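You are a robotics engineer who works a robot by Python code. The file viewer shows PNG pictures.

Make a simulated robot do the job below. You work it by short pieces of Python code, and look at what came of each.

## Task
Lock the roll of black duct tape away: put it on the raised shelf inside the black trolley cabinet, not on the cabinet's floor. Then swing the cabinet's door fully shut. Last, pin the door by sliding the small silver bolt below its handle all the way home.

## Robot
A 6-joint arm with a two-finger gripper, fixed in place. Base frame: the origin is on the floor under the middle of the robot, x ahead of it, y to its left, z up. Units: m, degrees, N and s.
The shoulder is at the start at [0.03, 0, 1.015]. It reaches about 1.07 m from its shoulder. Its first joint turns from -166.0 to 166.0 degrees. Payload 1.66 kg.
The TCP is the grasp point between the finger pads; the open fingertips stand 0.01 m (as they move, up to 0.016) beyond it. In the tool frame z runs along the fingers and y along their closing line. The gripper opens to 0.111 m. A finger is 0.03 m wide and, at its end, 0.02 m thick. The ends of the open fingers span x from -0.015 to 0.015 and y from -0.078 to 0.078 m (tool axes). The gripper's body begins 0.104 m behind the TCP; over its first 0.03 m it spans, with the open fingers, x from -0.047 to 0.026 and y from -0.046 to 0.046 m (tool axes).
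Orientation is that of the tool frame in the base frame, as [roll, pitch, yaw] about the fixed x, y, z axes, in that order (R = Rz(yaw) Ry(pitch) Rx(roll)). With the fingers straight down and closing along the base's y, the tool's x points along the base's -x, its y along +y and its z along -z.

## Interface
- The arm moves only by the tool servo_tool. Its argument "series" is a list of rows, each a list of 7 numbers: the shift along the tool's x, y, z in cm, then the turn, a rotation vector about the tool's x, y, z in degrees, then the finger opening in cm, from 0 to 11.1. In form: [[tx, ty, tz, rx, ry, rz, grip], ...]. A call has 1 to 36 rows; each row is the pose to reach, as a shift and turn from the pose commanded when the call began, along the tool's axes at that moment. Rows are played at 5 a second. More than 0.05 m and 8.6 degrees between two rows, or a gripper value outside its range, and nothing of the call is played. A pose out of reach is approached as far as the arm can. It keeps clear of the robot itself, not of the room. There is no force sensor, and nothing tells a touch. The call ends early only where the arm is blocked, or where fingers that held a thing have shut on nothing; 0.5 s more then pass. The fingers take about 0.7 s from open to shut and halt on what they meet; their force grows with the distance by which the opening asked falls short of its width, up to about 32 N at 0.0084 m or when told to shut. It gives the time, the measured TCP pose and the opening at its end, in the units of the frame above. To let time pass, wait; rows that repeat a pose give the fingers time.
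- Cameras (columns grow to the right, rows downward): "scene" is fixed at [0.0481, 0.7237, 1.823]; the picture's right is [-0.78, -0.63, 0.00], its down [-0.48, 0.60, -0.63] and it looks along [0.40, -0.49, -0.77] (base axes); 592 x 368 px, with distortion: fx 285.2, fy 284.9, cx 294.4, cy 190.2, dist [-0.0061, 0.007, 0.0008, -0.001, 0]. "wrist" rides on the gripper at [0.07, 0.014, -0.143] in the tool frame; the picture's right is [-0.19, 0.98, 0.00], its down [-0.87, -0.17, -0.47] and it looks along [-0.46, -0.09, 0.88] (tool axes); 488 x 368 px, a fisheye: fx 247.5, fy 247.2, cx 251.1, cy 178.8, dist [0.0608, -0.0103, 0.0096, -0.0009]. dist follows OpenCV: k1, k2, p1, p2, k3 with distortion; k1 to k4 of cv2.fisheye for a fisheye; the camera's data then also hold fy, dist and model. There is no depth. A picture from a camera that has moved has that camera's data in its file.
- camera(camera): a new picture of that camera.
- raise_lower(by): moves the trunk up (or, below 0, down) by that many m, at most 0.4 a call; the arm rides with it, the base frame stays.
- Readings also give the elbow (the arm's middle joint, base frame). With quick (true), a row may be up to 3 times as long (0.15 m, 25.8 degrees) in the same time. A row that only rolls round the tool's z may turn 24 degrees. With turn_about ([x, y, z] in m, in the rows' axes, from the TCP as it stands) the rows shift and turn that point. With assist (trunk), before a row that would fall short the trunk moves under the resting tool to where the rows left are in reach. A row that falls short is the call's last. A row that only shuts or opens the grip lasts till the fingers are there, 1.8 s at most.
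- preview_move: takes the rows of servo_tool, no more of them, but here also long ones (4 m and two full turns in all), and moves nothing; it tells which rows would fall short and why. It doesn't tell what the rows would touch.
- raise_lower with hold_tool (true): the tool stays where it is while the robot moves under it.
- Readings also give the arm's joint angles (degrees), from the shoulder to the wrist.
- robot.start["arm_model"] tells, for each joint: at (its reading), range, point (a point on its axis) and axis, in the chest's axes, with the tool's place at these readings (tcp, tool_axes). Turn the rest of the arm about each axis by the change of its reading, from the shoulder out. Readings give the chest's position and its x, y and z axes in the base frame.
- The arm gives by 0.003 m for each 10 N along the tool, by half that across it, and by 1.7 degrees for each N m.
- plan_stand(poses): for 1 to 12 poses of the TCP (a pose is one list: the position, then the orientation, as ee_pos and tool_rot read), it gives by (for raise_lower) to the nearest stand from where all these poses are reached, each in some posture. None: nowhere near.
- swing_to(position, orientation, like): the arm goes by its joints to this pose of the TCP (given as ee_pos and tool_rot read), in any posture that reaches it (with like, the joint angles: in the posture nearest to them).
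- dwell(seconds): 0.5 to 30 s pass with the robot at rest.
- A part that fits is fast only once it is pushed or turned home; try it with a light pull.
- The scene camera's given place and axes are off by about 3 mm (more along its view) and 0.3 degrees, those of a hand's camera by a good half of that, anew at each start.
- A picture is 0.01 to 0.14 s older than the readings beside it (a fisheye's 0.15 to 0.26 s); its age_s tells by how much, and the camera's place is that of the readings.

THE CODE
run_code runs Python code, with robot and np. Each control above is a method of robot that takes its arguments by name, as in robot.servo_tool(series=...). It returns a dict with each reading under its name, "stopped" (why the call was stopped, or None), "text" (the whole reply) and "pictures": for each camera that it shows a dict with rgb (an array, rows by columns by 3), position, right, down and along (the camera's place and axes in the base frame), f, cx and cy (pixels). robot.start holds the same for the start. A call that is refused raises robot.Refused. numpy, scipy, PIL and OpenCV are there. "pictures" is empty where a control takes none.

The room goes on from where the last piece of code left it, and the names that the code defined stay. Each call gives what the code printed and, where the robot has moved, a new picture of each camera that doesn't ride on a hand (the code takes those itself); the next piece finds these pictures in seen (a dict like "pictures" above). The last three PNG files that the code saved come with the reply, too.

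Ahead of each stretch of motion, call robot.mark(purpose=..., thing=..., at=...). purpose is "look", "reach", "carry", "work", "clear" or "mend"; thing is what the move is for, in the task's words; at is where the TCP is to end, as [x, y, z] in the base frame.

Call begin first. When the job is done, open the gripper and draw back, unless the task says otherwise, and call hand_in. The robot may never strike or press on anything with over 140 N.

Request:
begin()

```text
The code runs in /workdir/runs/start0.
time: 0.0
ee_pos: [0.5001, -0.1072, 1.2748]
tool_rot: [-180.0, -0.1, 180.0]
width: 0.1111
joint angles: [12.9, 10.4, 0.0, 65.8, 0.0, 90.0, -12.9]
elbow: [0.0977, -0.0165, 1.3845]
trunk travel left (down, up): [-0.013, 0.577]
chest position: [0.0015, 0.0006, 1.016]
chest axes: [[1.0, 0.0002, 0.0], [-0.0002, 1.0, 0.0], [0.0, 0.0, 1.0]]
at 0 s; pictures: scene
```

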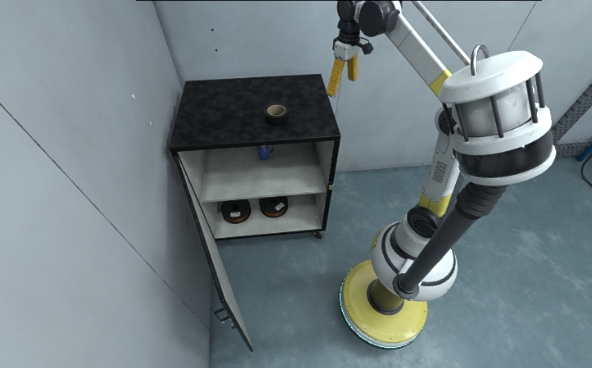

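```python
import cv2, json
from PIL import Image
for k,v in robot.start.items():
    if k!='pictures': print(k, v)
s=robot.camera(camera='scene'); w=robot.camera(camera='wrist')
print(s['text']); print(w['text'])
S=s['pictures']['scene']; W=w['pictures']['wrist']
print({k:v for k,v in S.items() if k!='rgb'})
print({k:v for k,v in W.items() if k!='rgb'})
Image.fromarray(S['rgb']).resize((592*3,368*3),Image.LANCZOS).save('s.png')
Image.fromarray(W['rgb']).resize((488*3,368*3),Image.LANCZOS).save('w.png')
```

```text
stopped None
text time: 0.0
ee_pos: [0.5001, -0.1072, 1.2748]
tool_rot: [-180.0, -0.1, 180.0]
width: 0.1111
joint angles: [12.9, 10.4, 0.0, 65.8, 0.0, 90.0, -12.9]
elbow: [0.0977, -0.0165, 1.3845]
trunk travel left (down, up): [-0.013, 0.577]
chest position: [0.0015, 0.0006, 1.016]
chest axes: [[1.0, 0.0002, 0.0], [-0.0002, 1.0, 0.0], [0.0, 0.0, 1.0]]
time 0.0
ee_pos [0.5001, -0.1072, 1.2748]
tool_rot [-180.0, -0.1, 180.0]
width 0.1111
joint angles [12.9, 10.4, 0.0, 65.8, 0.0, 90.0, -12.9]
elbow [0.0977, -0.0165, 1.3845]
trunk travel left (down, up) [-0.013, 0.577]
chest position [0.0015, 0.0006, 1.016]
chest axes [[1.0, 0.0002, 0.0], [-0.0002, 1.0, 0.0], [0.0, 0.0, 1.0]]
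arm_model {'at': [12.9, 10.43, 0.0, 65.78, 0.0, 90.0, -12.91], 'range': [[-164.0, 164.0], [-52.0, 84.0], [0.0, 0.0], [28.0, 167.0], [-164.0, 164.0], [-115.0, 115.0], [-172.0, 172.0]], 'point': [[0.03, 0.0, -0.1675], [0.03, 0.0, 0.0], [0.0498, -0.0045, 0.1105], [0.0961, -0.0151, 0.3682], [0.4033, -0.0855, 0.51], [0.5008, -0.1078, 0.51], [0.5008, -0.1078, 0.445]], 'axis': [[0.0, 0.0, -1.0], [0.0, 0.0, 0.0], [0.0, 0.0, 0.0], [0.0, 0.0, 0.0], [0.9748, -0.2232, 0.0], [0.2232, 0.9748, -0.0001], [0.0, -0.0001, -1.0]], 'slides': [False, False, False, False, False, False, False], 'tcp': [0.5008, -0.1078, 0.2601], 'tool_axes': [[-1.0, -0.0002, 0.0], [-0.0002, 1.0, -0.0001], [0.0, -0.0001, -1.0]]}
taken
taken
{'position': array([0.0481, 0.7237, 1.823 ]), 'right': array([-0.7801, -0.6256,  0.    ]), 'down': array([-0.4838,  0.6033, -0.6339]), 'along': array([ 0.3966, -0.4946, -0.7734]), 'f': 285.2, 'cx': 294.4, 'cy': 190.2, 'fy': 284.9, 'dist': array([-0.0061,  0.007 ,  0.0008, -0.001 ,  0.    ]), 'model': 'radial', 'age_s': 0.095}
{'position': array([ 0.4319, -0.0933,  1.4185]), 'right': array([1.893e-01, 9.819e-01, 9.000e-04]), 'down': array([ 0.8661, -0.1675,  0.4711]), 'along': array([ 0.4628, -0.0884, -0.882 ]), 'f': 247.5, 'cx': 251.1, 'cy': 178.8, 'fy': 247.2, 'dist': array([ 0.0608, -0.0103,  0.0096, -0.0009]), 'model': 'fisheye', 'age_s': 0.234}
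at 0 s; pictures: s.png, w.png
```

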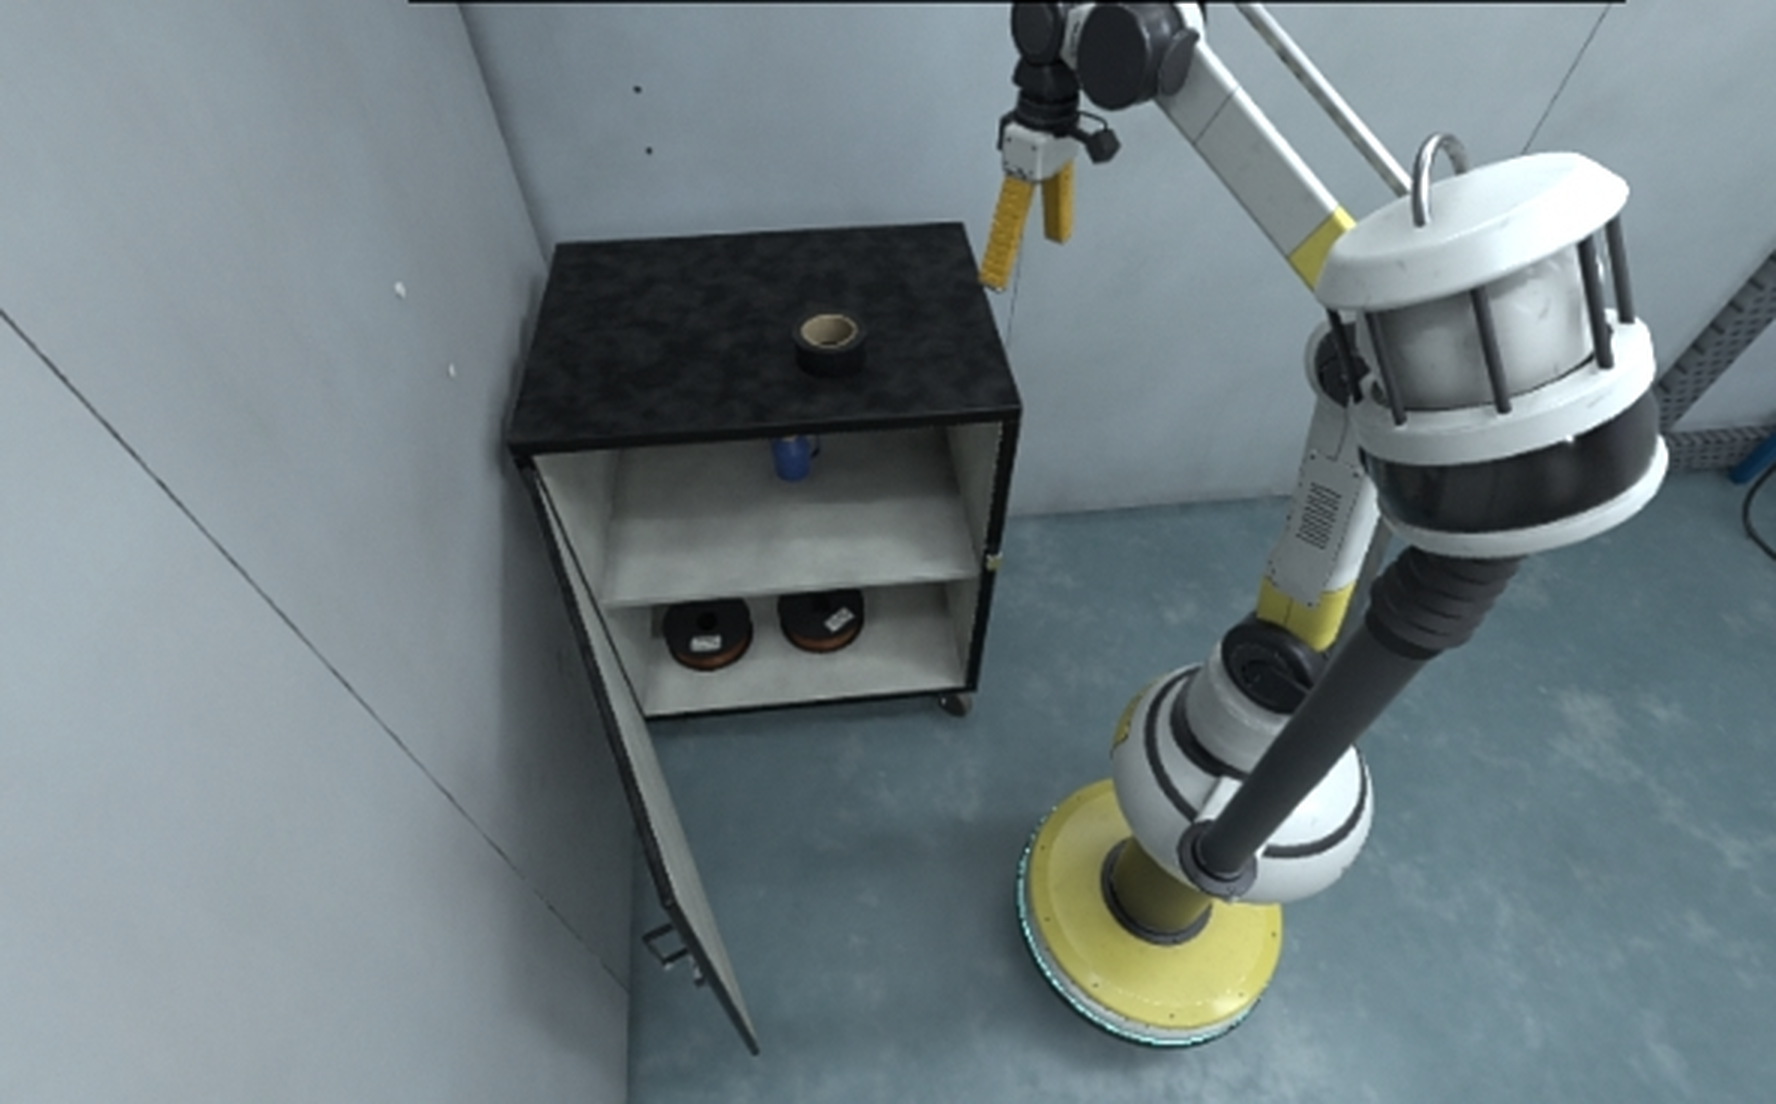

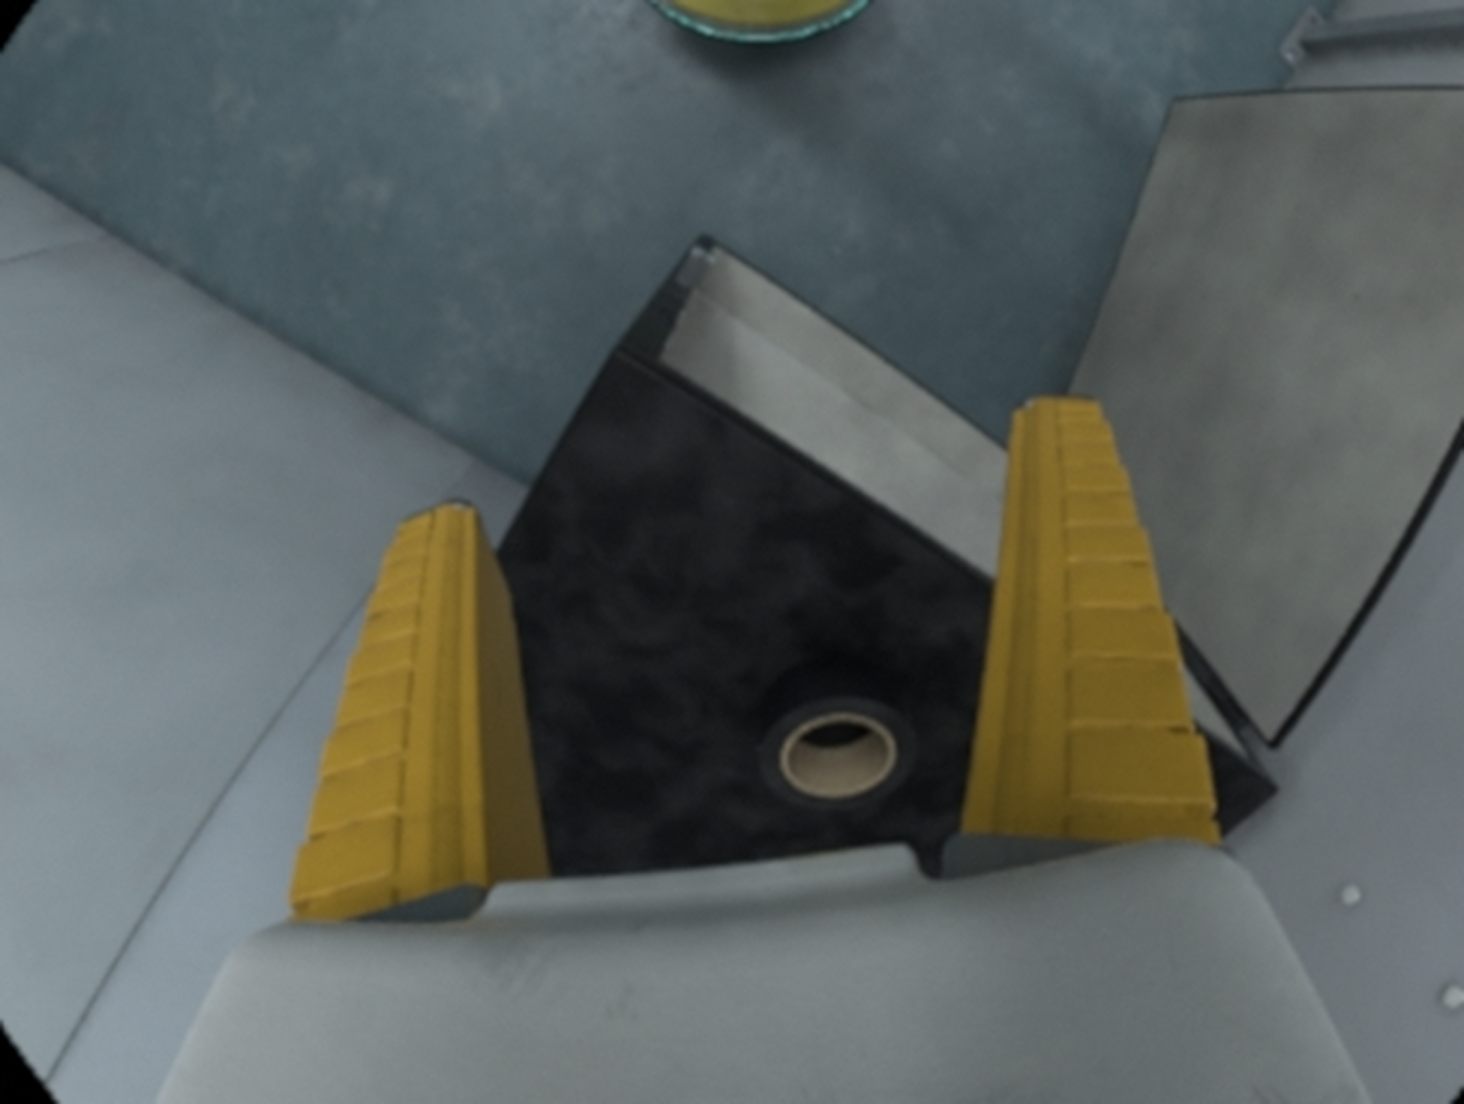

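```python
from scipy.spatial.transform import Rotation as Rot, Slerp
from scipy.optimize import least_squares
np.set_printoptions(precision=4,suppress=True,linewidth=160)
def K(c): return np.array([[c['f'],0,c['cx']],[0,c['fy'],c['cy']],[0,0,1.]])
def RC(c): return np.array([c['right'],c['down'],c['along']]).T
def ray(c,uv):
    p=np.array(uv,float).reshape(1,1,2)
    if c['model']=='fisheye': q=cv2.fisheye.undistortPoints(p,K(c),np.array(c['dist']))
    else: q=cv2.undistortPoints(p,K(c),np.array(c['dist']))
    d=RC(c)@np.array([*q.ravel(),1]); return np.array(c['position']),d/np.linalg.norm(d)
def proj(c,P):
    P=np.array(P,float).reshape(-1,3); q=(P-c['position'])@RC(c)
    if c['model']=='fisheye':
        r=np.hypot(q[:,0],q[:,1]); th=np.arctan2(r,q[:,2]); k=c['dist']
        td=th*(1+k[0]*th**2+k[1]*th**4+k[2]*th**6+k[3]*th**8)
        return np.c_[c['cx']+c['f']*td*q[:,0]/r, c['cy']+c['fy']*td*q[:,1]/r]
    return cv2.projectPoints(q,np.zeros(3),np.zeros(3),K(c),np.array(c['dist']))[0].reshape(-1,2)
def onz(c,uv,z):
    o,d=ray(c,uv); return o+d*(z-o[2])/d[2]
def onplane(c,uv,p,n):
    o,d=ray(c,uv); return o+d*np.dot(np.array(p)-o,n)/np.dot(d,n)
def tri(*obs):
    A=np.zeros((3,3));b=np.zeros(3)
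    for c,uv in obs:
        o,d=ray(c,uv); M=np.eye(3)-np.outer(d,d); A+=M;b+=M@o
    P=np.linalg.solve(A,b)
    return P,[np.round(proj(c,P)[0]-uv,1).tolist() for c,uv in obs]
def zoom(c,x0,y0,x1,y1,sc,name,gamma=0.6,grid=10,pts=None,lines=None):
    im=(255*(c['rgb'][y0:y1,x0:x1]/255.)**gamma).astype(np.uint8)
    im=cv2.resize(im,None,fx=sc,fy=sc,interpolation=cv2.INTER_CUBIC)
    T=lambda u,v:(int(round((u-x0+.5)*sc-.5)),int(round((v-y0+.5)*sc-.5)))
    for u in range((x0+grid-1)//grid*grid,x1,grid):
        X=T(u,0)[0]; cv2.line(im,(X,0),(X,10),(255,255,0),1); cv2.putText(im,str(u),(X-12,22),0,0.4,(255,255,0),1)
        for v in range((y0+grid-1)//grid*grid,y1,grid): cv2.circle(im,T(u,v),1,(255,255,0),-1)
    for v in range((y0+grid-1)//grid*grid,y1,grid):
        Y=T(0,v)[1]; cv2.line(im,(0,Y),(10,Y),(255,255,0),1); cv2.putText(im,str(v),(12,Y+4),0,0.4,(255,255,0),1)
    if pts is not None:
        for u,v in proj(c,pts): cv2.circle(im,T(u,v),3,(255,0,0),-1)
    if lines is not None:
        for a,b in lines:
            q=proj(c,np.linspace(a,b,25))
            for i in range(24):
                if np.abs(q[i:i+2]).max()<3000: cv2.line(im,T(*q[i]),T(*q[i+1]),(255,0,0),1)
    Image.fromarray(im).save(name)
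S0,W0=S,W
zoom(S,160,60,350,250,7,'a.png')
zoom(S,195,270,275,360,14,'b.png')
zoom(W,180,20,488,290,5,'c.png',grid=20)
```

```text
at 0 s; pictures: a.png, b.png, c.png
```

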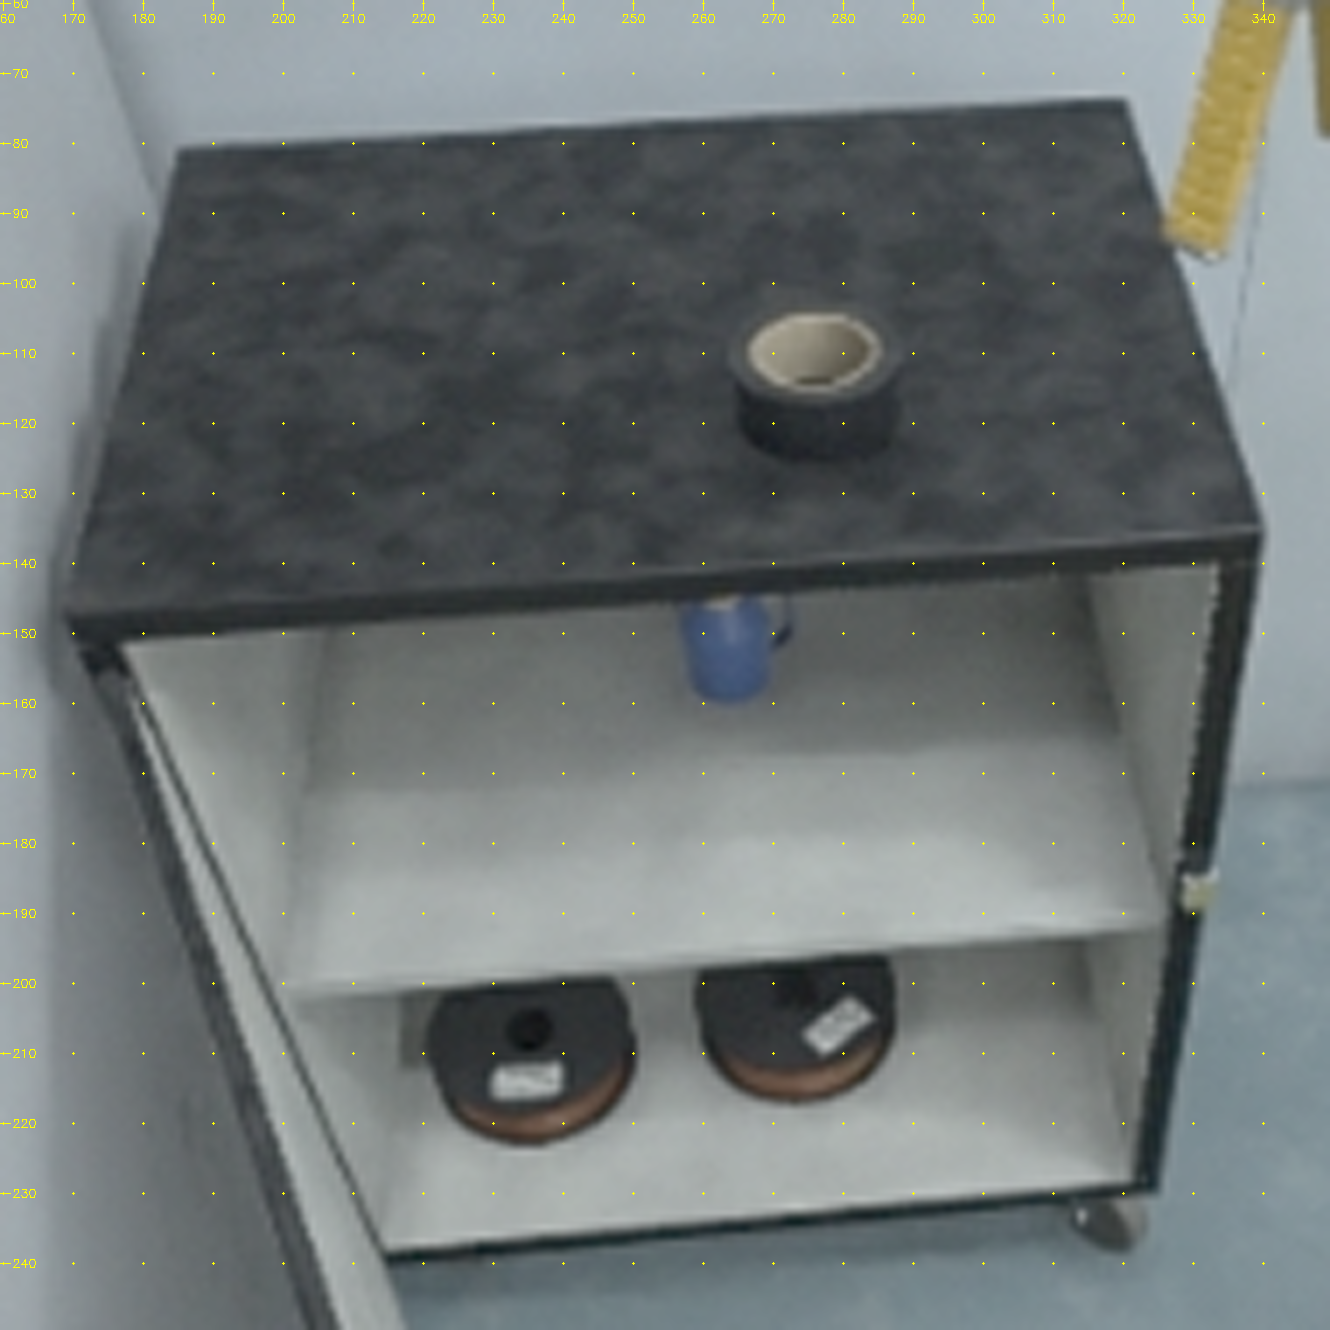

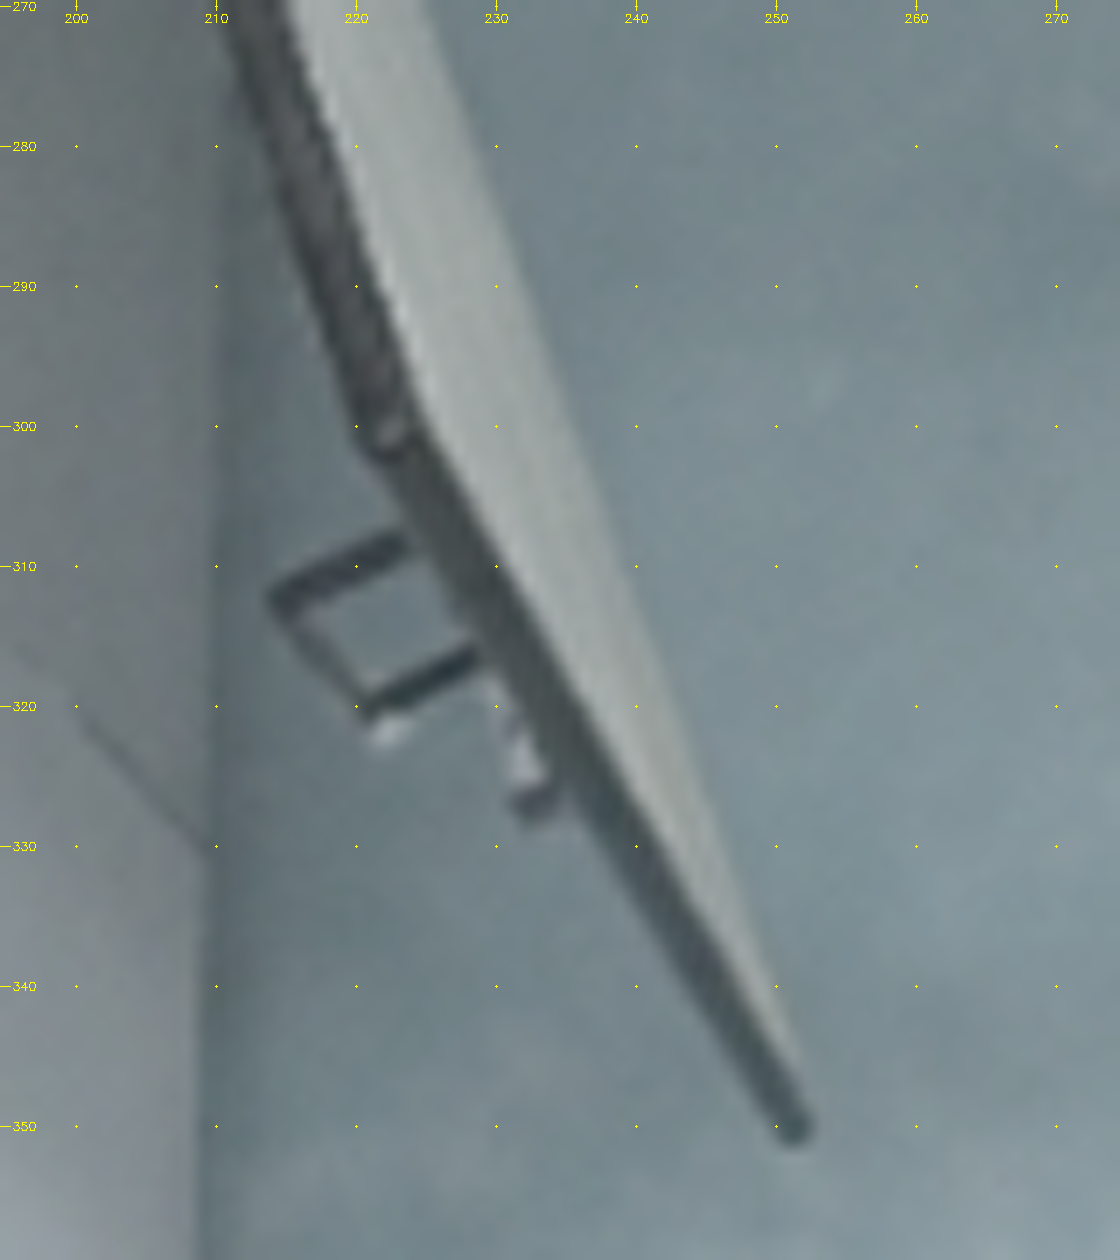

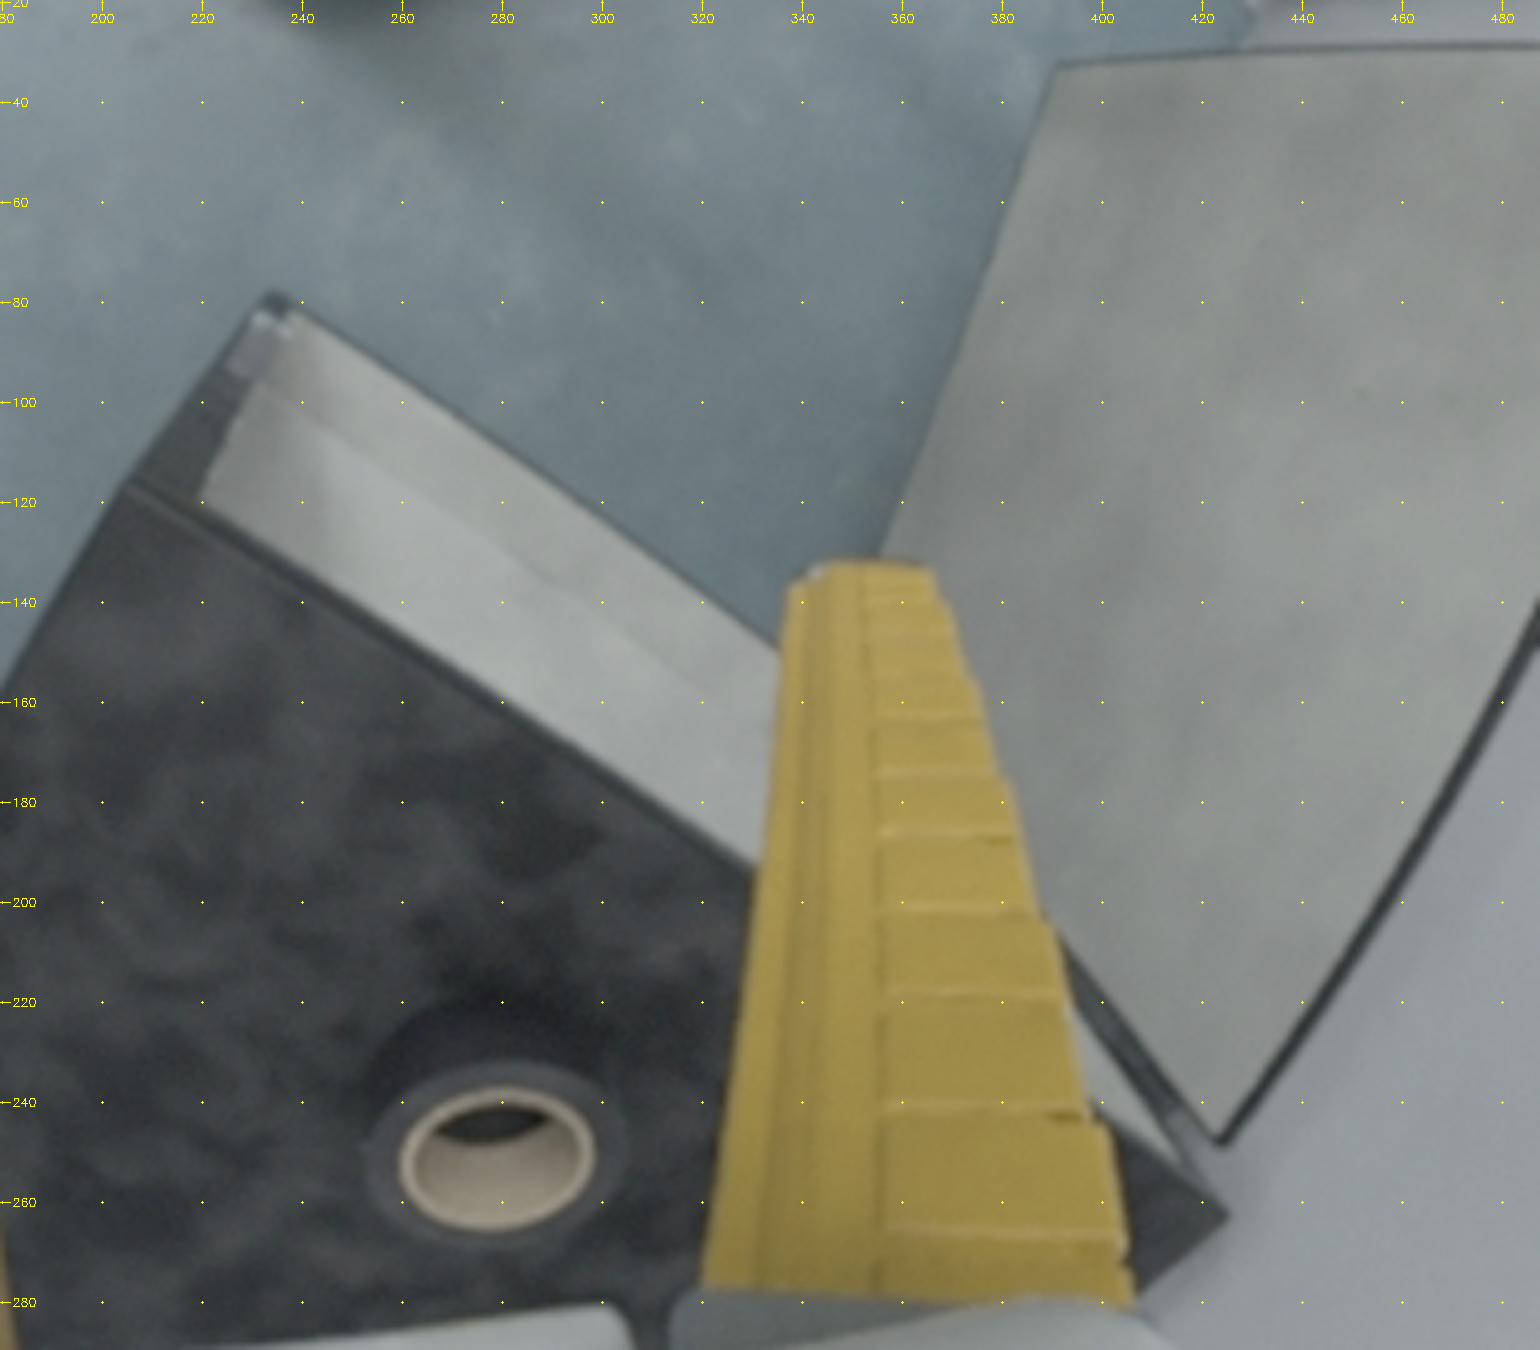

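```python
for n,a,b in [('top FR',(340,134.5),(204.5,116)),('top FL',(168.8,147.7),(425.7,263)),('bot FR',(325,230),(233,77.5)),('tape',(275.9,109.9),(279.2,251.5)),('door bot free',(252.6,350),(390.5,32)),('keeper',(330.7,186),(231,88))]:
    print(n,tri((S,a),(W,b)))
```

```text
top FR (array([ 0.5185, -0.1935,  0.9878]), [[0.2, 0.1], [0.3, 0.5]])
top FL (array([1.0566, 0.3398, 0.9806]), [[0.0, -0.0], [-0.0, -0.0]])
bot FR (array([ 0.5209, -0.1994,  0.1575]), [[0.2, 0.0], [0.2, 0.2]])
tape (array([ 0.8234, -0.1061,  1.0321]), [[0.1, 0.2], [0.0, 0.4]])
door bot free (array([0.3937, 0.6288, 0.1837]), [[0.4, 0.1], [0.2, 0.4]])
keeper (array([ 0.5154, -0.171 ,  0.6507]), [[-0.0, -0.0], [-0.0, -0.1]])
at 0 s; pictures: none, as the robot has not moved
```

```python
zt=0.985
for n,a in [('FR',(340,134.5)),('FL',(168.8,147.7)),('BL',(185,80.8)),('BR',(320.5,73.6))]: print(n,onz(S,a,zt))
O=np.array([0.519,-0.195,0]); ang=np.radians(44.8)
U=np.array([np.cos(ang),np.sin(ang),0]); N=np.array([np.sin(ang),-np.cos(ang),0]); Z=np.array([0,0,1.])
def C(a,d,z): return O+a*U+d*N+z*Z
def toC(P): P=np.array(P)-O; return np.array([P@U,P@N,P[2]])
print('robot',toC([0,0,0]),'shoulder',toC([0.03,0,1.015]))
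print('tape',toC([0.8234,-0.1061,1.0321]))
for uv in [(263.7,111),(288.3,110),(266.4,110.2),(285.4,109.7)]: print(toC(onz(S,uv,1.032)))
for uv in [(252.5,252),(305,249),(259.7,253),(298.7,250),(279,231.5),(279,270)]: print(np.linalg.norm(onz(W,uv,1.032)-[0.8234,-0.1061,1.0321]))
print('front plane')
for n,uv in [('in TL',(177,151.5)),('in TR',(333.5,140)),('in BR',(321.5,228.3)),('in BL',(214.5,238)),('shelf R',(325.5,190.5)),('shelf L',(200,200.5)),('shelf R low',(325.5,192)),('keeper',(330.7,187))]:
    print(n,toC(onplane(S,uv,O,N)))
print('right wall a=0.03')
for uv in [(325.5,190.5),(320,165),(314.5,143)]: print(toC(onplane(S,uv,C(0.027,0,0),U)))
for uv in [(200,200.5),(202.5,175),(206,150)]: print(toC(onplane(S,uv,C(0.73,0,0),U)))
for z in [0.5,0.53,0.55,0.57,0.6]:
    print(z,'S',toC(onz(S,(325.5,190.5),z)),toC(onz(S,(200,200.5),z)),'W',toC(onz(W,(245,104.5),z)),toC(onz(W,(320,159),z)),'mug',toC(onz(S,(264,157),z)))
print('door')
for n,uv,z in [('top free in',(224.5,300),0.96),('top free out',(220,302),0.96),('top hinge',(176,157),0.96),('bot free',(251,350.5),0.18)]:
    print(n,onz(S,uv,z),toC(onz(S,uv,z)))
print(toC(onz(W,(424,248),0.96)),toC(onz(W,(486,145),0.96)))
print('walls')
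for uv in [(209.5,330),(208.8,360),(340,172),(400,167)]: print(onz(S,uv,0),toC(onz(S,uv,0)))
for uv in [(0,53),(35,79),(160,153)]: print(onz(W,uv,0),toC(onz(W,uv,0)))
```

```text
FR [ 0.521  -0.1963  0.985 ]
FL [1.0512 0.3418 0.985 ]
BL [ 1.4438 -0.0463  0.985 ]
BR [ 0.9023 -0.5812  0.985 ]
robot [-0.2309 -0.5041  0.    ] shoulder [-0.2096 -0.4829  1.015 ]
tape [0.2786 0.1514 1.0321]
[0.3359 0.1502 1.032 ]
[0.2215 0.1459 1.032 ]
[0.3232 0.1551 1.032 ]
[0.2348 0.1497 1.032 ]
0.05817392906788963
0.05659764179717184
0.042597829053978735
0.04267528148570097
0.05878028562295148
0.06036190748350467
front plane
in TL [0.7315 0.     0.9548]
in TR [ 0.0278 -0.      0.957 ]
in BR [0.0268 0.     0.1918]
in BL [ 0.73   -0.      0.1937]
shelf R [0.0339 0.     0.591 ]
shelf L [0.7217 0.     0.5947]
shelf R low [0.0328 0.     0.5776]
keeper [0.0072 0.     0.6181]
right wall a=0.03
[0.027  0.0244 0.5605]
[0.027  0.2213 0.5685]
[0.027  0.4405 0.5547]
[0.73   0.0199 0.5698]
[0.73   0.1981 0.5843]
[0.73   0.4179 0.5811]
0.5 S [0.0133 0.0727 0.5   ] [0.7532 0.0758 0.5   ] W [0.0923 0.0259 0.5   ] [0.4697 0.0347 0.5   ] mug [0.3687 0.3995 0.5   ]
0.53 S [0.0201 0.0487 0.53  ] [0.7433 0.0518 0.53  ] W [0.0896 0.0207 0.53  ] [0.4547 0.0292 0.53  ] mug [0.3675 0.3681 0.53  ]
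0.55 S [0.0246 0.0328 0.55  ] [0.7366 0.0358 0.55  ] W [0.0878 0.0172 0.55  ] [0.4447 0.0255 0.55  ] mug [0.3666 0.3472 0.55  ]
0.57 S [0.0291 0.0168 0.57  ] [0.7299 0.0198 0.57  ] W [0.086  0.0137 0.57  ] [0.4347 0.0218 0.57  ] mug [0.3658 0.3263 0.57  ]
0.6 S [ 0.0359 -0.0072  0.6   ] [ 0.72   -0.0043  0.6   ] W [0.0833 0.0085 0.6   ] [0.4197 0.0163 0.6   ] mug [0.3645 0.2949 0.6   ]
door
top free in [0.3884 0.6312 0.96  ] [ 0.4895 -0.6783  0.96  ]
top free out [0.3944 0.6435 0.96  ] [ 0.5025 -0.6828  0.96  ]
top hinge [1.0067 0.3469 0.96  ] [ 0.7279 -0.0409  0.96  ]
bot free [0.4014 0.636  0.18  ] [ 0.5021 -0.6725  0.18  ]
[ 0.7173 -0.03    0.96  ] [ 0.595 -0.356  0.96 ]
walls
[0.706  0.7023 0.    ] [ 0.7649 -0.5049  0.    ]
[0.5902 0.8063 0.    ] [ 0.756  -0.6603  0.    ]
[ 0.8011 -0.8516  0.    ] [-0.2625  0.6647  0.    ]
[ 0.4187 -1.2366  0.    ] [-0.8051  0.6684  0.    ]
[-0.1732 -1.812   0.    ] [-1.6306  0.6596  0.    ]
[ 0.1388 -1.5349  0.    ] [-1.2139  0.6829  0.    ]
[ 0.8817 -0.7721  0.    ] [-0.1493  0.6651  0.    ]
at 0 s; pictures: none, as the robot has not moved
```

```python
def Rtool(head,tilt,roll=0):
    # head: azimuth the fingers lean toward; tilt from straight down; roll about tool z
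    R0=np.array([[-1,0,0],[0,1,0],[0,0,-1.]])
    return Rot.from_euler('z',head,degrees=True).as_matrix()@Rot.from_euler('y',-tilt,degrees=True).as_matrix()@R0@Rot.from_euler('z',roll,degrees=True).as_matrix()
def rpy(R): return Rot.from_matrix(R).as_euler('xyz',degrees=True)
def Rof(r): return Rot.from_euler('xyz',r,degrees=True).as_matrix()
cur={'p':np.array(robot.start['ee_pos']),'R':Rof(robot.start['tool_rot']),'g':11.1}
def rows_of(poses,p0=None,R0=None):
    p0=cur['p'] if p0 is None else p0; R0=cur['R'] if R0 is None else R0
    return [[*(100*R0.T@(p-p0)).tolist(),*Rot.from_matrix(R0.T@R).as_rotvec(degrees=True).tolist(),float(g)] for p,R,g in poses]
r=robot.preview_move(series=rows_of([(C(0.32,0.13,1.015),Rtool(-20,40),6),(C(0.32,-0.13,1.05),Rtool(-30,40),6),(C(0.4,-0.13,0.65),Rtool(-30,40),6),(C(0.45,0.11,0.6),Rtool(-30,40),6)]))
print(r)
for t in (30,45,60,75,90):
    print(t,robot.plan_stand(poses=[[*C(0.1,-0.04,0.63),*rpy(Rtool(-45,t))]])['text'])
am=robot.start['arm_model']; ch=np.array(robot.start['chest position'])
pts=np.array(am['point'])+ch
zoom(S,310,0,500,150,7,'a.png',gamma=0.8,pts=np.vstack([pts,cur['p']]),lines=[(pts[5],pts[5]-0.415*np.array(am['axis'][4]))])
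zoom(S,340,90,520,330,5,'b.png',gamma=0.8,pts=pts)
print(toC(onplane(S,(153,0),C(0,0.665,0),N)),toC(onplane(S,(182,86),C(0,0.665,0),N)))
```

```text
{'stopped': None, 'text': 'would fall short: row 4 (row 4: joint 2 at its end (1 is at the shoulder); short by 0.069 m and 0.0 degrees; no clear posture reaches the last pose from here; with assist the robot looks for a place from which the rows are in reach)', 'would fall short': 'row 4 (row 4: joint 2 at its end (1 is at the shoulder); short by 0.069 m and 0.0 degrees; no clear posture reaches the last pose from here; with assist the robot looks for a place from which the rows are in reach)', 'pictures': {}}
30 by: None
45 by: None
60 by: None
75 by: None
solution.py:74: UserWarning: Gimbal lock detected. Setting third angle to zero since it is not possible to uniquely determine all angles.
90 by: None
[0.8241 0.665  1.3417] [0.823  0.665  0.8876]
at 0 s; pictures: scene, a.png, b.png
```

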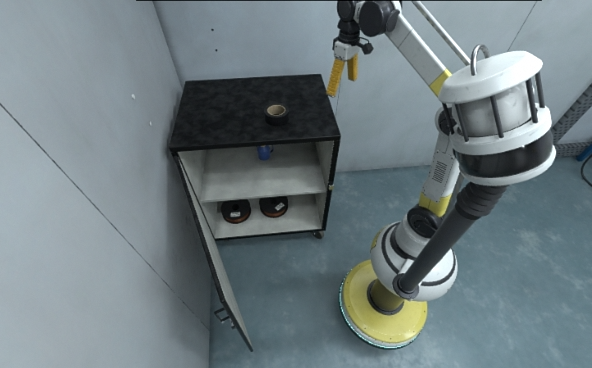

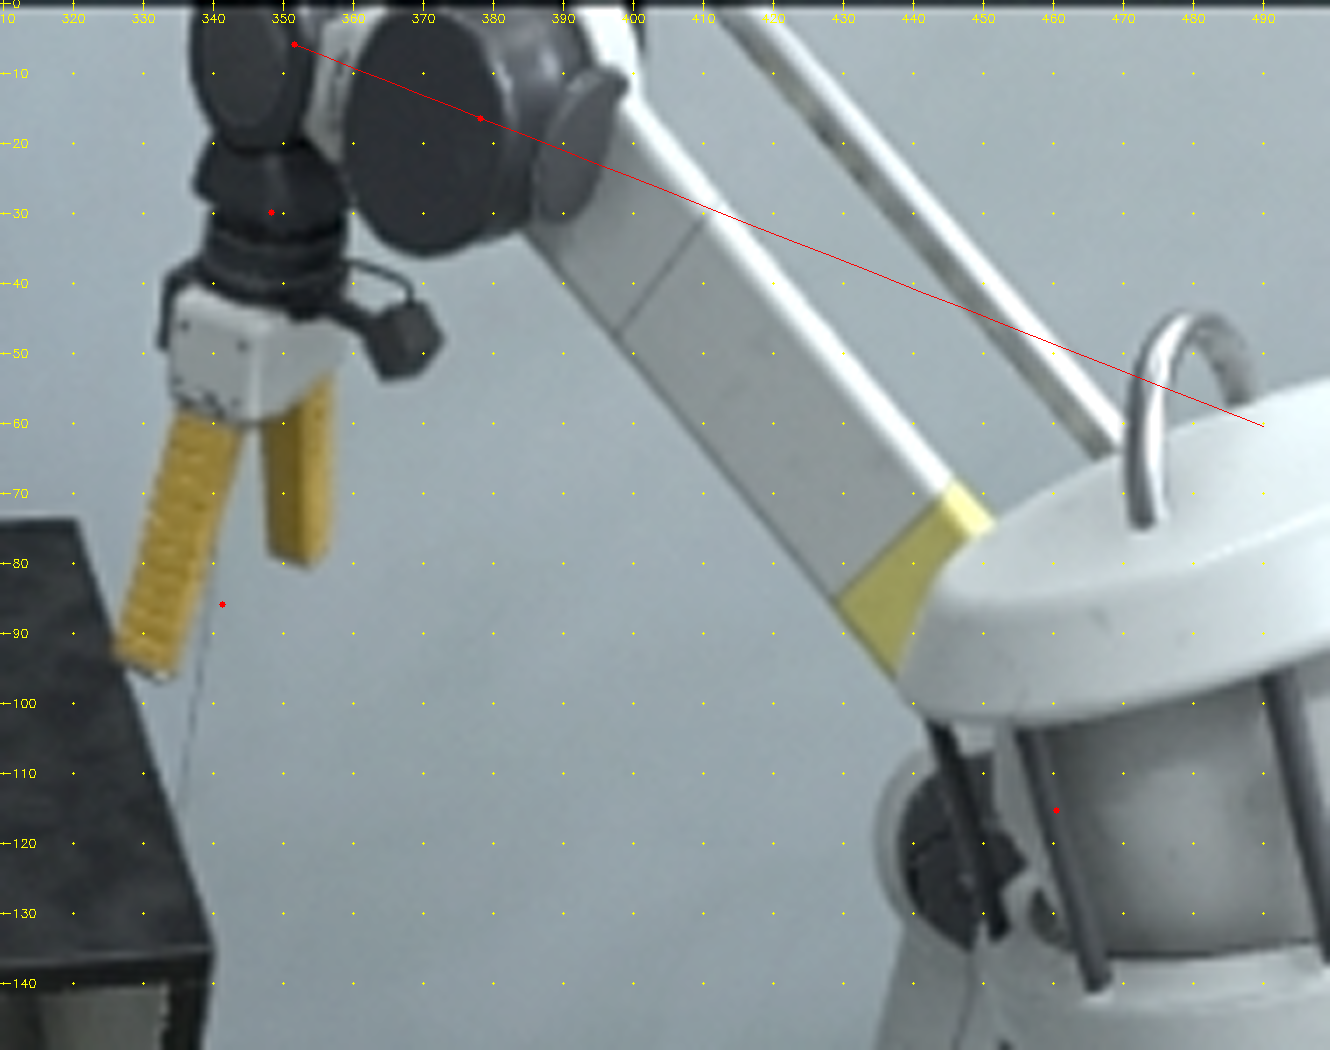

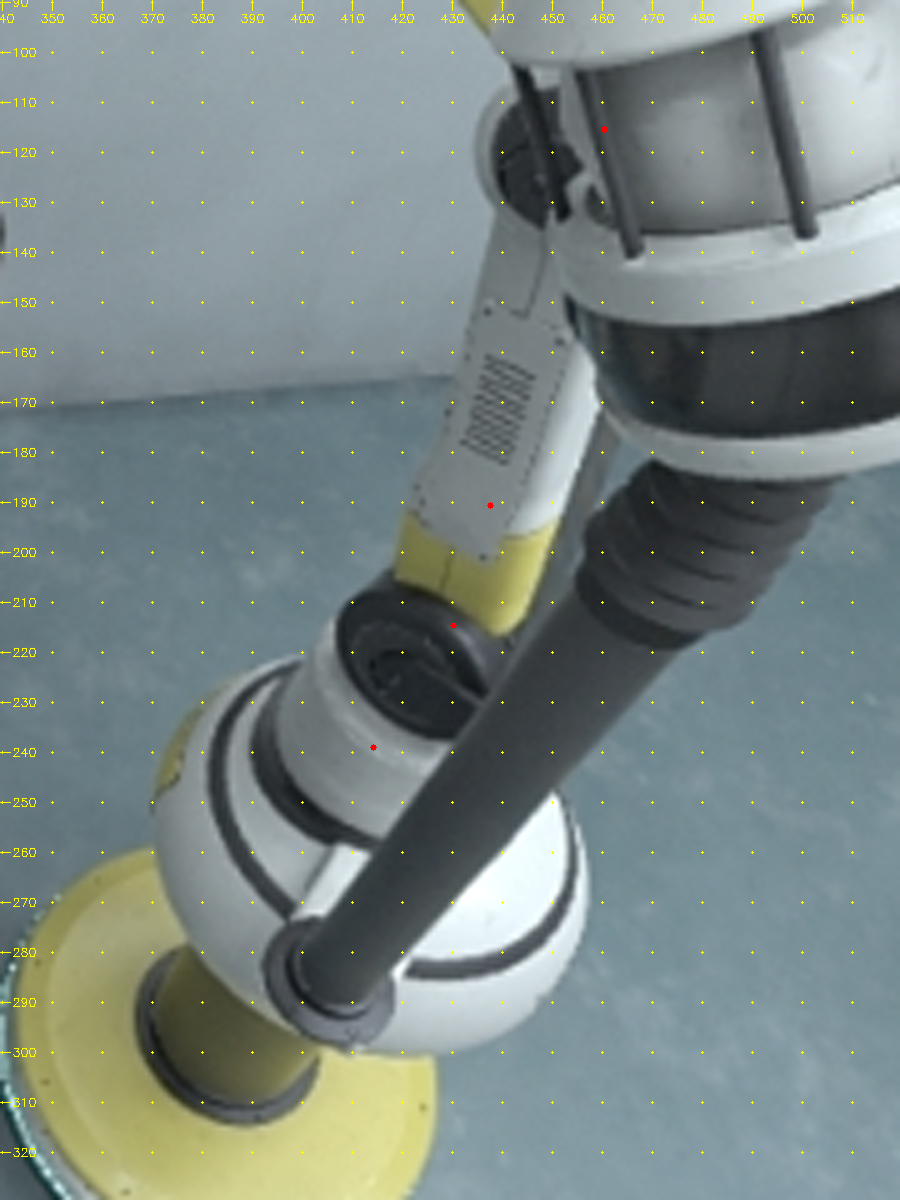

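```python
from scipy.interpolate import CubicSpline, PchipInterpolator
L1,L2=0.3744,0.3456
def ik(p,R,zs=1.016):
    w=p-0.25*R[:,2]; v=w-np.array([0.0315,0.0006,zs]); az=np.arctan2(v[1],v[0]); r=np.hypot(v[0],v[1])-0.1; z=v[2]
    D=np.hypot(r,z); c=(L1**2+D**2-L2**2)/(2*L1*D)
    if abs(c)>1: return None
    q2=np.arctan2(r,z)-np.arccos(c); e=np.array([L1*np.sin(q2),L1*np.cos(q2)]); q4=np.arctan2(r-e[0],z-e[1])%(2*np.pi)
    er=np.array([np.cos(az),np.sin(az),0]); sh=np.array([0.0315,0.0006,zs])
    Rz=Rot.from_euler('z',az).as_matrix()
    Rb=Rot.from_euler('y',-90,degrees=True).as_matrix()@np.diag([-1,1,-1.])
    M=Rz.T@R@Rb.T
    q5,q6,q7=Rot.from_matrix(M).as_euler('XYX',degrees=True)
    return dict(q=np.array([-np.degrees(az),np.degrees(q2),0,np.degrees(q4),q5,q6,q7]),w=w,f=w-0.1*er,e=sh+e[0]*er+e[1]*Z)
print(ik(cur['p'],cur['R']))
er=np.array(am['axis'][4]); nn=np.cross(er,Z)
for uv in [(420,6),(466,60),(400,13),(445,68),(385,33),(430,87),(397,3)]:
    P=onplane(S,uv,pts[1],nn); rr=(P-pts[3])@er; print(uv,round(rr,3),'vertical offset from forearm line',round(P[2]-pts[3][2]-rr*0.1418/0.3152,3))
def clear_top(k):
    out=[]
    for a,b in [(k['e'],k['f']),(k['e']+0.085*Z,k['f']+0.085*Z),(k['f'],k['w'])]:
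        q=np.array([toC(x) for x in np.linspace(a,b,40)])
        out.append(np.hypot(np.minimum(q[:,1],0),np.maximum(0,np.maximum(0.957-q[:,2],q[:,2]-0.985))).min())
    return np.array(out)
for tilt in (20,25,30):
  for head in (-10,-25):
    for a,d in [(0.18,0.12),(0.24,0.12),(0.28,0.12),(0.24,0.14)]:
        R=Rtool(head,tilt); p=C(a,d,0.598)+0.044*R[:,1]; k=ik(p,R)
        print(tilt,head,a,d,k['q'].round(0),clear_top(k),toC(k['w']))
```

```text
{'q': array([ 12.9437,  10.0533,   0.    ,  66.0762,  -0.0224,  90.0975, -12.9437]), 'w': array([ 0.5005, -0.1072,  1.5248]), 'f': array([ 0.4031, -0.0848,  1.5248]), 'e': array([ 0.0952, -0.014 ,  1.3847])}
(420, 6) 0.202 vertical offset from forearm line 0.104
(466, 60) 0.048 vertical offset from forearm line 0.103
(400, 13) 0.251 vertical offset from forearm line 0.054
(445, 68) 0.086 vertical offset from forearm line 0.051
(385, 33) 0.281 vertical offset from forearm line -0.017
(430, 87) 0.104 vertical offset from forearm line -0.016
(397, 3) 0.267 vertical offset from forearm line 0.065
20 -10 0.18 0.12 [  9.  72.   0. 150.  -0.  70.   1.] [0.1032 0.0671 0.1241] [0.1667 0.0248 0.8329]
20 -10 0.24 0.12 [  5.  75.   0. 143.  -2.  70.   6.] [0.1054 0.0637 0.1241] [0.2267 0.0248 0.8329]
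20 -10 0.28 0.12 [  2.  78.   0. 139.  -3.  70.   8.] [0.1076 0.0617 0.1241] [0.2667 0.0248 0.8329]
20 -10 0.24 0.14 [  6.  77.   0. 141.  -2.  70.   5.] [0.0935 0.0482 0.1241] [0.2267 0.0448 0.8329]
20 -25 0.18 0.12 [  7.  73.   0. 147.  -6.  71.  19.] [0.1041 0.0658 0.1241] [0.1918 0.0246 0.8329]
20 -25 0.24 0.12 [  3.  77.   0. 141.  -8.  72.  23.] [0.1068 0.0626 0.1241] [0.2518 0.0246 0.8329]
20 -25 0.28 0.12 [  1.  80.   0. 135.  -9.  72.  26.] [0.1095 0.0607 0.1241] [0.2918 0.0246 0.8329]
20 -25 0.24 0.14 [  4.  79.   0. 138.  -7.  71.  22.] [0.0954 0.0475 0.1241] [0.2518 0.0446 0.8329]
25 -10 0.18 0.12 [  9.  72.   0. 153.  -1.  65.   1.] [0.1164 0.0846 0.1324] [0.1551 0.0083 0.8246]
25 -10 0.24 0.12 [  4.  75.   0. 147.  -3.  65.   6.] [0.1186 0.0815 0.1324] [0.2151 0.0083 0.8246]
25 -10 0.28 0.12 [  2.  77.   0. 143.  -4.  65.   9.] [0.1206 0.0794 0.1324] [0.2551 0.0083 0.8246]
25 -10 0.24 0.14 [  6.  76.   0. 145.  -2.  65.   5.] [0.1062 0.0655 0.1324] [0.2151 0.0283 0.8246]
25 -25 0.18 0.12 [  6.  73.   0. 151.  -8.  66.  20.] [0.1191 0.0852 0.1324] [0.1848 0.0057 0.8246]
25 -25 0.24 0.12 [  2.  76.   0. 144. -10.  67.  25.] [0.1217 0.082  0.1324] [0.2448 0.0057 0.8246]
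25 -25 0.28 0.12 [ -0.  79.   0. 139. -11.  67.  27.] [0.124  0.0799 0.1324] [0.2848 0.0057 0.8246]
25 -25 0.24 0.14 [  3.  78.   0. 142. -10.  67.  24.] [0.1096 0.0663 0.1324] [0.2448 0.0257 0.8246]
30 -10 0.18 0.12 [  9.  72.   0. 157.  -1.  60.   2.] [0.1292 0.1017 0.1427] [ 0.1439 -0.0075  0.8145]
30 -10 0.24 0.12 [  4.  74.   0. 151.  -3.  60.   7.] [0.1317 0.0989 0.1427] [ 0.2039 -0.0075  0.8145]
30 -10 0.28 0.12 [  2.  77.   0. 146.  -5.  60.  10.] [0.1339 0.097  0.1427] [ 0.2439 -0.0075  0.8145]
30 -10 0.24 0.14 [  5.  76.   0. 148.  -3.  60.   5.] [0.1191 0.0828 0.1425] [0.2039 0.0125 0.8145]
30 -25 0.18 0.12 [  6.  73.   0. 154. -11.  62.  22.] [0.1339 0.1042 0.143 ] [ 0.1781 -0.0125  0.8145]
30 -25 0.24 0.12 [  2.  76.   0. 148. -13.  63.  26.] [0.1367 0.1012 0.143 ] [ 0.2381 -0.0125  0.8145]
30 -25 0.28 0.12 [ -1.  79.   0. 143. -14.  63.  29.] [0.139  0.0994 0.143 ] [ 0.2781 -0.0125  0.8145]
30 -25 0.24 0.14 [  3.  77.   0. 145. -12.  62.  25.] [0.1242 0.0854 0.1425] [0.2381 0.0075 0.8145]
at 0 s; pictures: none, as the robot has not moved
```

```python
from scipy.spatial.transform import RotationSpline
def timed(dense,v=0.16,w=30,tacc=0.6,tmin=0.6):
    # dense: list of (p,R,g) starting at current pose -> rows at 5 Hz with smooth start and stop
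    P=np.array([d[0] for d in dense]); Rs=Rot.from_matrix(np.array([d[1] for d in dense])); G=np.array([d[2] for d in dense],float)
    vv=np.broadcast_to(np.array(v,float),(len(dense),))[1:]
    dt=np.maximum(np.maximum(np.linalg.norm(np.diff(P,axis=0),axis=1)/vv,np.degrees((Rs[:-1].inv()*Rs[1:]).magnitude())/w),1e-6)
    s=np.r_[0,np.cumsum(dt)]; T=max(s[-1]+tacc,tmin); n=int(np.ceil(T*5)); T=n/5; ta=min(tacc,T/2)
    t=np.linspace(0,T,1001); vel=np.sin(np.pi/2*np.clip(np.minimum(t,T-t)/ta,0,1))**2; cs=np.cumsum(vel); cs=(cs-cs[0])/(cs[-1]-cs[0])*s[-1]
    si=np.clip(np.interp(np.arange(1,n+1)/5,t,cs),0,s[-1]); sl=Slerp(s,Rs)
    return [(np.array([np.interp(x,s,P[:,i]) for i in range(3)]),sl(x).as_matrix(),float(np.interp(x,s,G))) for x in si]
def spline(wps,start=None,n=150):
    start=start or (cur['p'],cur['R'],cur['g']); wps=[start]+list(wps)
    P=np.array([toC(x[0]) for x in wps]); R0=wps[len(wps)//2][1]
    rv=np.array([Rot.from_matrix(R0.T@x[1]).as_rotvec() for x in wps]); G=np.array([x[2] for x in wps],float)
    s=np.r_[0,np.cumsum(np.linalg.norm(np.diff(P,axis=0),axis=1)+0.05*np.linalg.norm(np.diff(rv,axis=0),axis=1)+1e-5)]
    f=PchipInterpolator(s,np.c_[P,rv,G]); X=f(np.linspace(0,s[-1],n))
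    return [(C(*x[:3]),R0@Rot.from_rotvec(x[3:6]).as_matrix(),float(np.clip(x[6],0,11.1))) for x in X]
log=[]
def play(poses,**kw):
    r=None
    for i in range(0,len(poses),36):
        ch=poses[i:i+36]; r=robot.servo_tool(series=rows_of(ch),**kw); log.append(r)
        cur.update(p=ch[-1][0].copy(),R=ch[-1][1].copy(),g=ch[-1][2])
        e=np.array(r['ee_pos'])-cur['p']; er_=Rot.from_matrix(Rof(r['tool_rot'])@cur['R'].T).as_rotvec(degrees=True)
        print('stopped:',r['stopped'],'| t',r['time'],'C',toC(r['ee_pos']),'err(a,d,z)',np.array([e@U,e@N,e[2]]),er_.round(2),'w',r['width'],'q',r['joint angles'],'chest z',r['chest position'][2])
        if r['stopped'] or 'short' in r['text']: print(r['text']); break
    return r
def check(poses):
    print(len(poses),'rows;',robot.preview_move(series=rows_of(poses[:36] if len(poses)<=36 else [poses[i] for i in np.linspace(0,len(poses)-1,36).round().astype(int)]))['text'])
def wrist(): return robot.camera(camera='wrist')['pictures']['wrist']
def scene(): return robot.camera(camera='scene')['pictures']['scene']
tape=np.array([0.8234,-0.1061,1.0321])
Rg=Rtool(-15,28); hd=np.array([np.cos(np.radians(-15)),np.sin(np.radians(-15)),0])
pg=np.array([tape[0],tape[1],1.013])+0.044*Rg[:,1]+0.003*hd
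pre=pg-0.075*Rg[:,2]
ps=timed(spline([(pg-0.15*Rg[:,2]-0.02*hd,Rtool(-13,24),7),(pre,Rg,6.5)]),v=0.2)
check(ps)
robot.mark(purpose='reach',thing='roll of black duct tape',at=pg.tolist())
r=play(ps); print(r['text'])
W1=wrist(); S1=scene()
circ=lambda c,r,n=24:np.array([c+r*np.array([np.cos(t),np.sin(t),0]) for t in np.linspace(0,2*np.pi,n,endpoint=False)])
zoom(W1,0,0,488,368,3,'a.png',grid=20,pts=np.vstack([circ(tape,0.0425),circ(tape,0.058)]))
```

```text
13 rows; every row is in reach
stopped: None | t 3.1 C [0.2988 0.1045 1.081 ] err(a,d,z) [-0.0016  0.0031  0.0018] [-0.11 -0.07  0.05] w 0.0653 q [2.4, 35.3, 0.0, 93.2, -6.7, 62.6, 14.2] chest z 1.016
time: 3.1
ee_pos: [0.8047, -0.0586, 1.081]
tool_rot: [-179.9, 28.1, 165.1]
width: 0.0653
joint angles: [2.4, 35.3, 0.0, 93.2, -6.7, 62.6, 14.2]
elbow: [0.2468, -0.0072, 1.3196]
joints allow a turn about the tool's z of: [150.0, -180.0]
trunk travel left (down, up): [-0.013, 0.577]
chest position: [0.0014, 0.0006, 1.016]
chest axes: [[1.0, 0.0, 0.0002], [0.0, 1.0, 0.0], [-0.0002, 0.0, 1.0]]
at 3 s; pictures: scene, a.png
```

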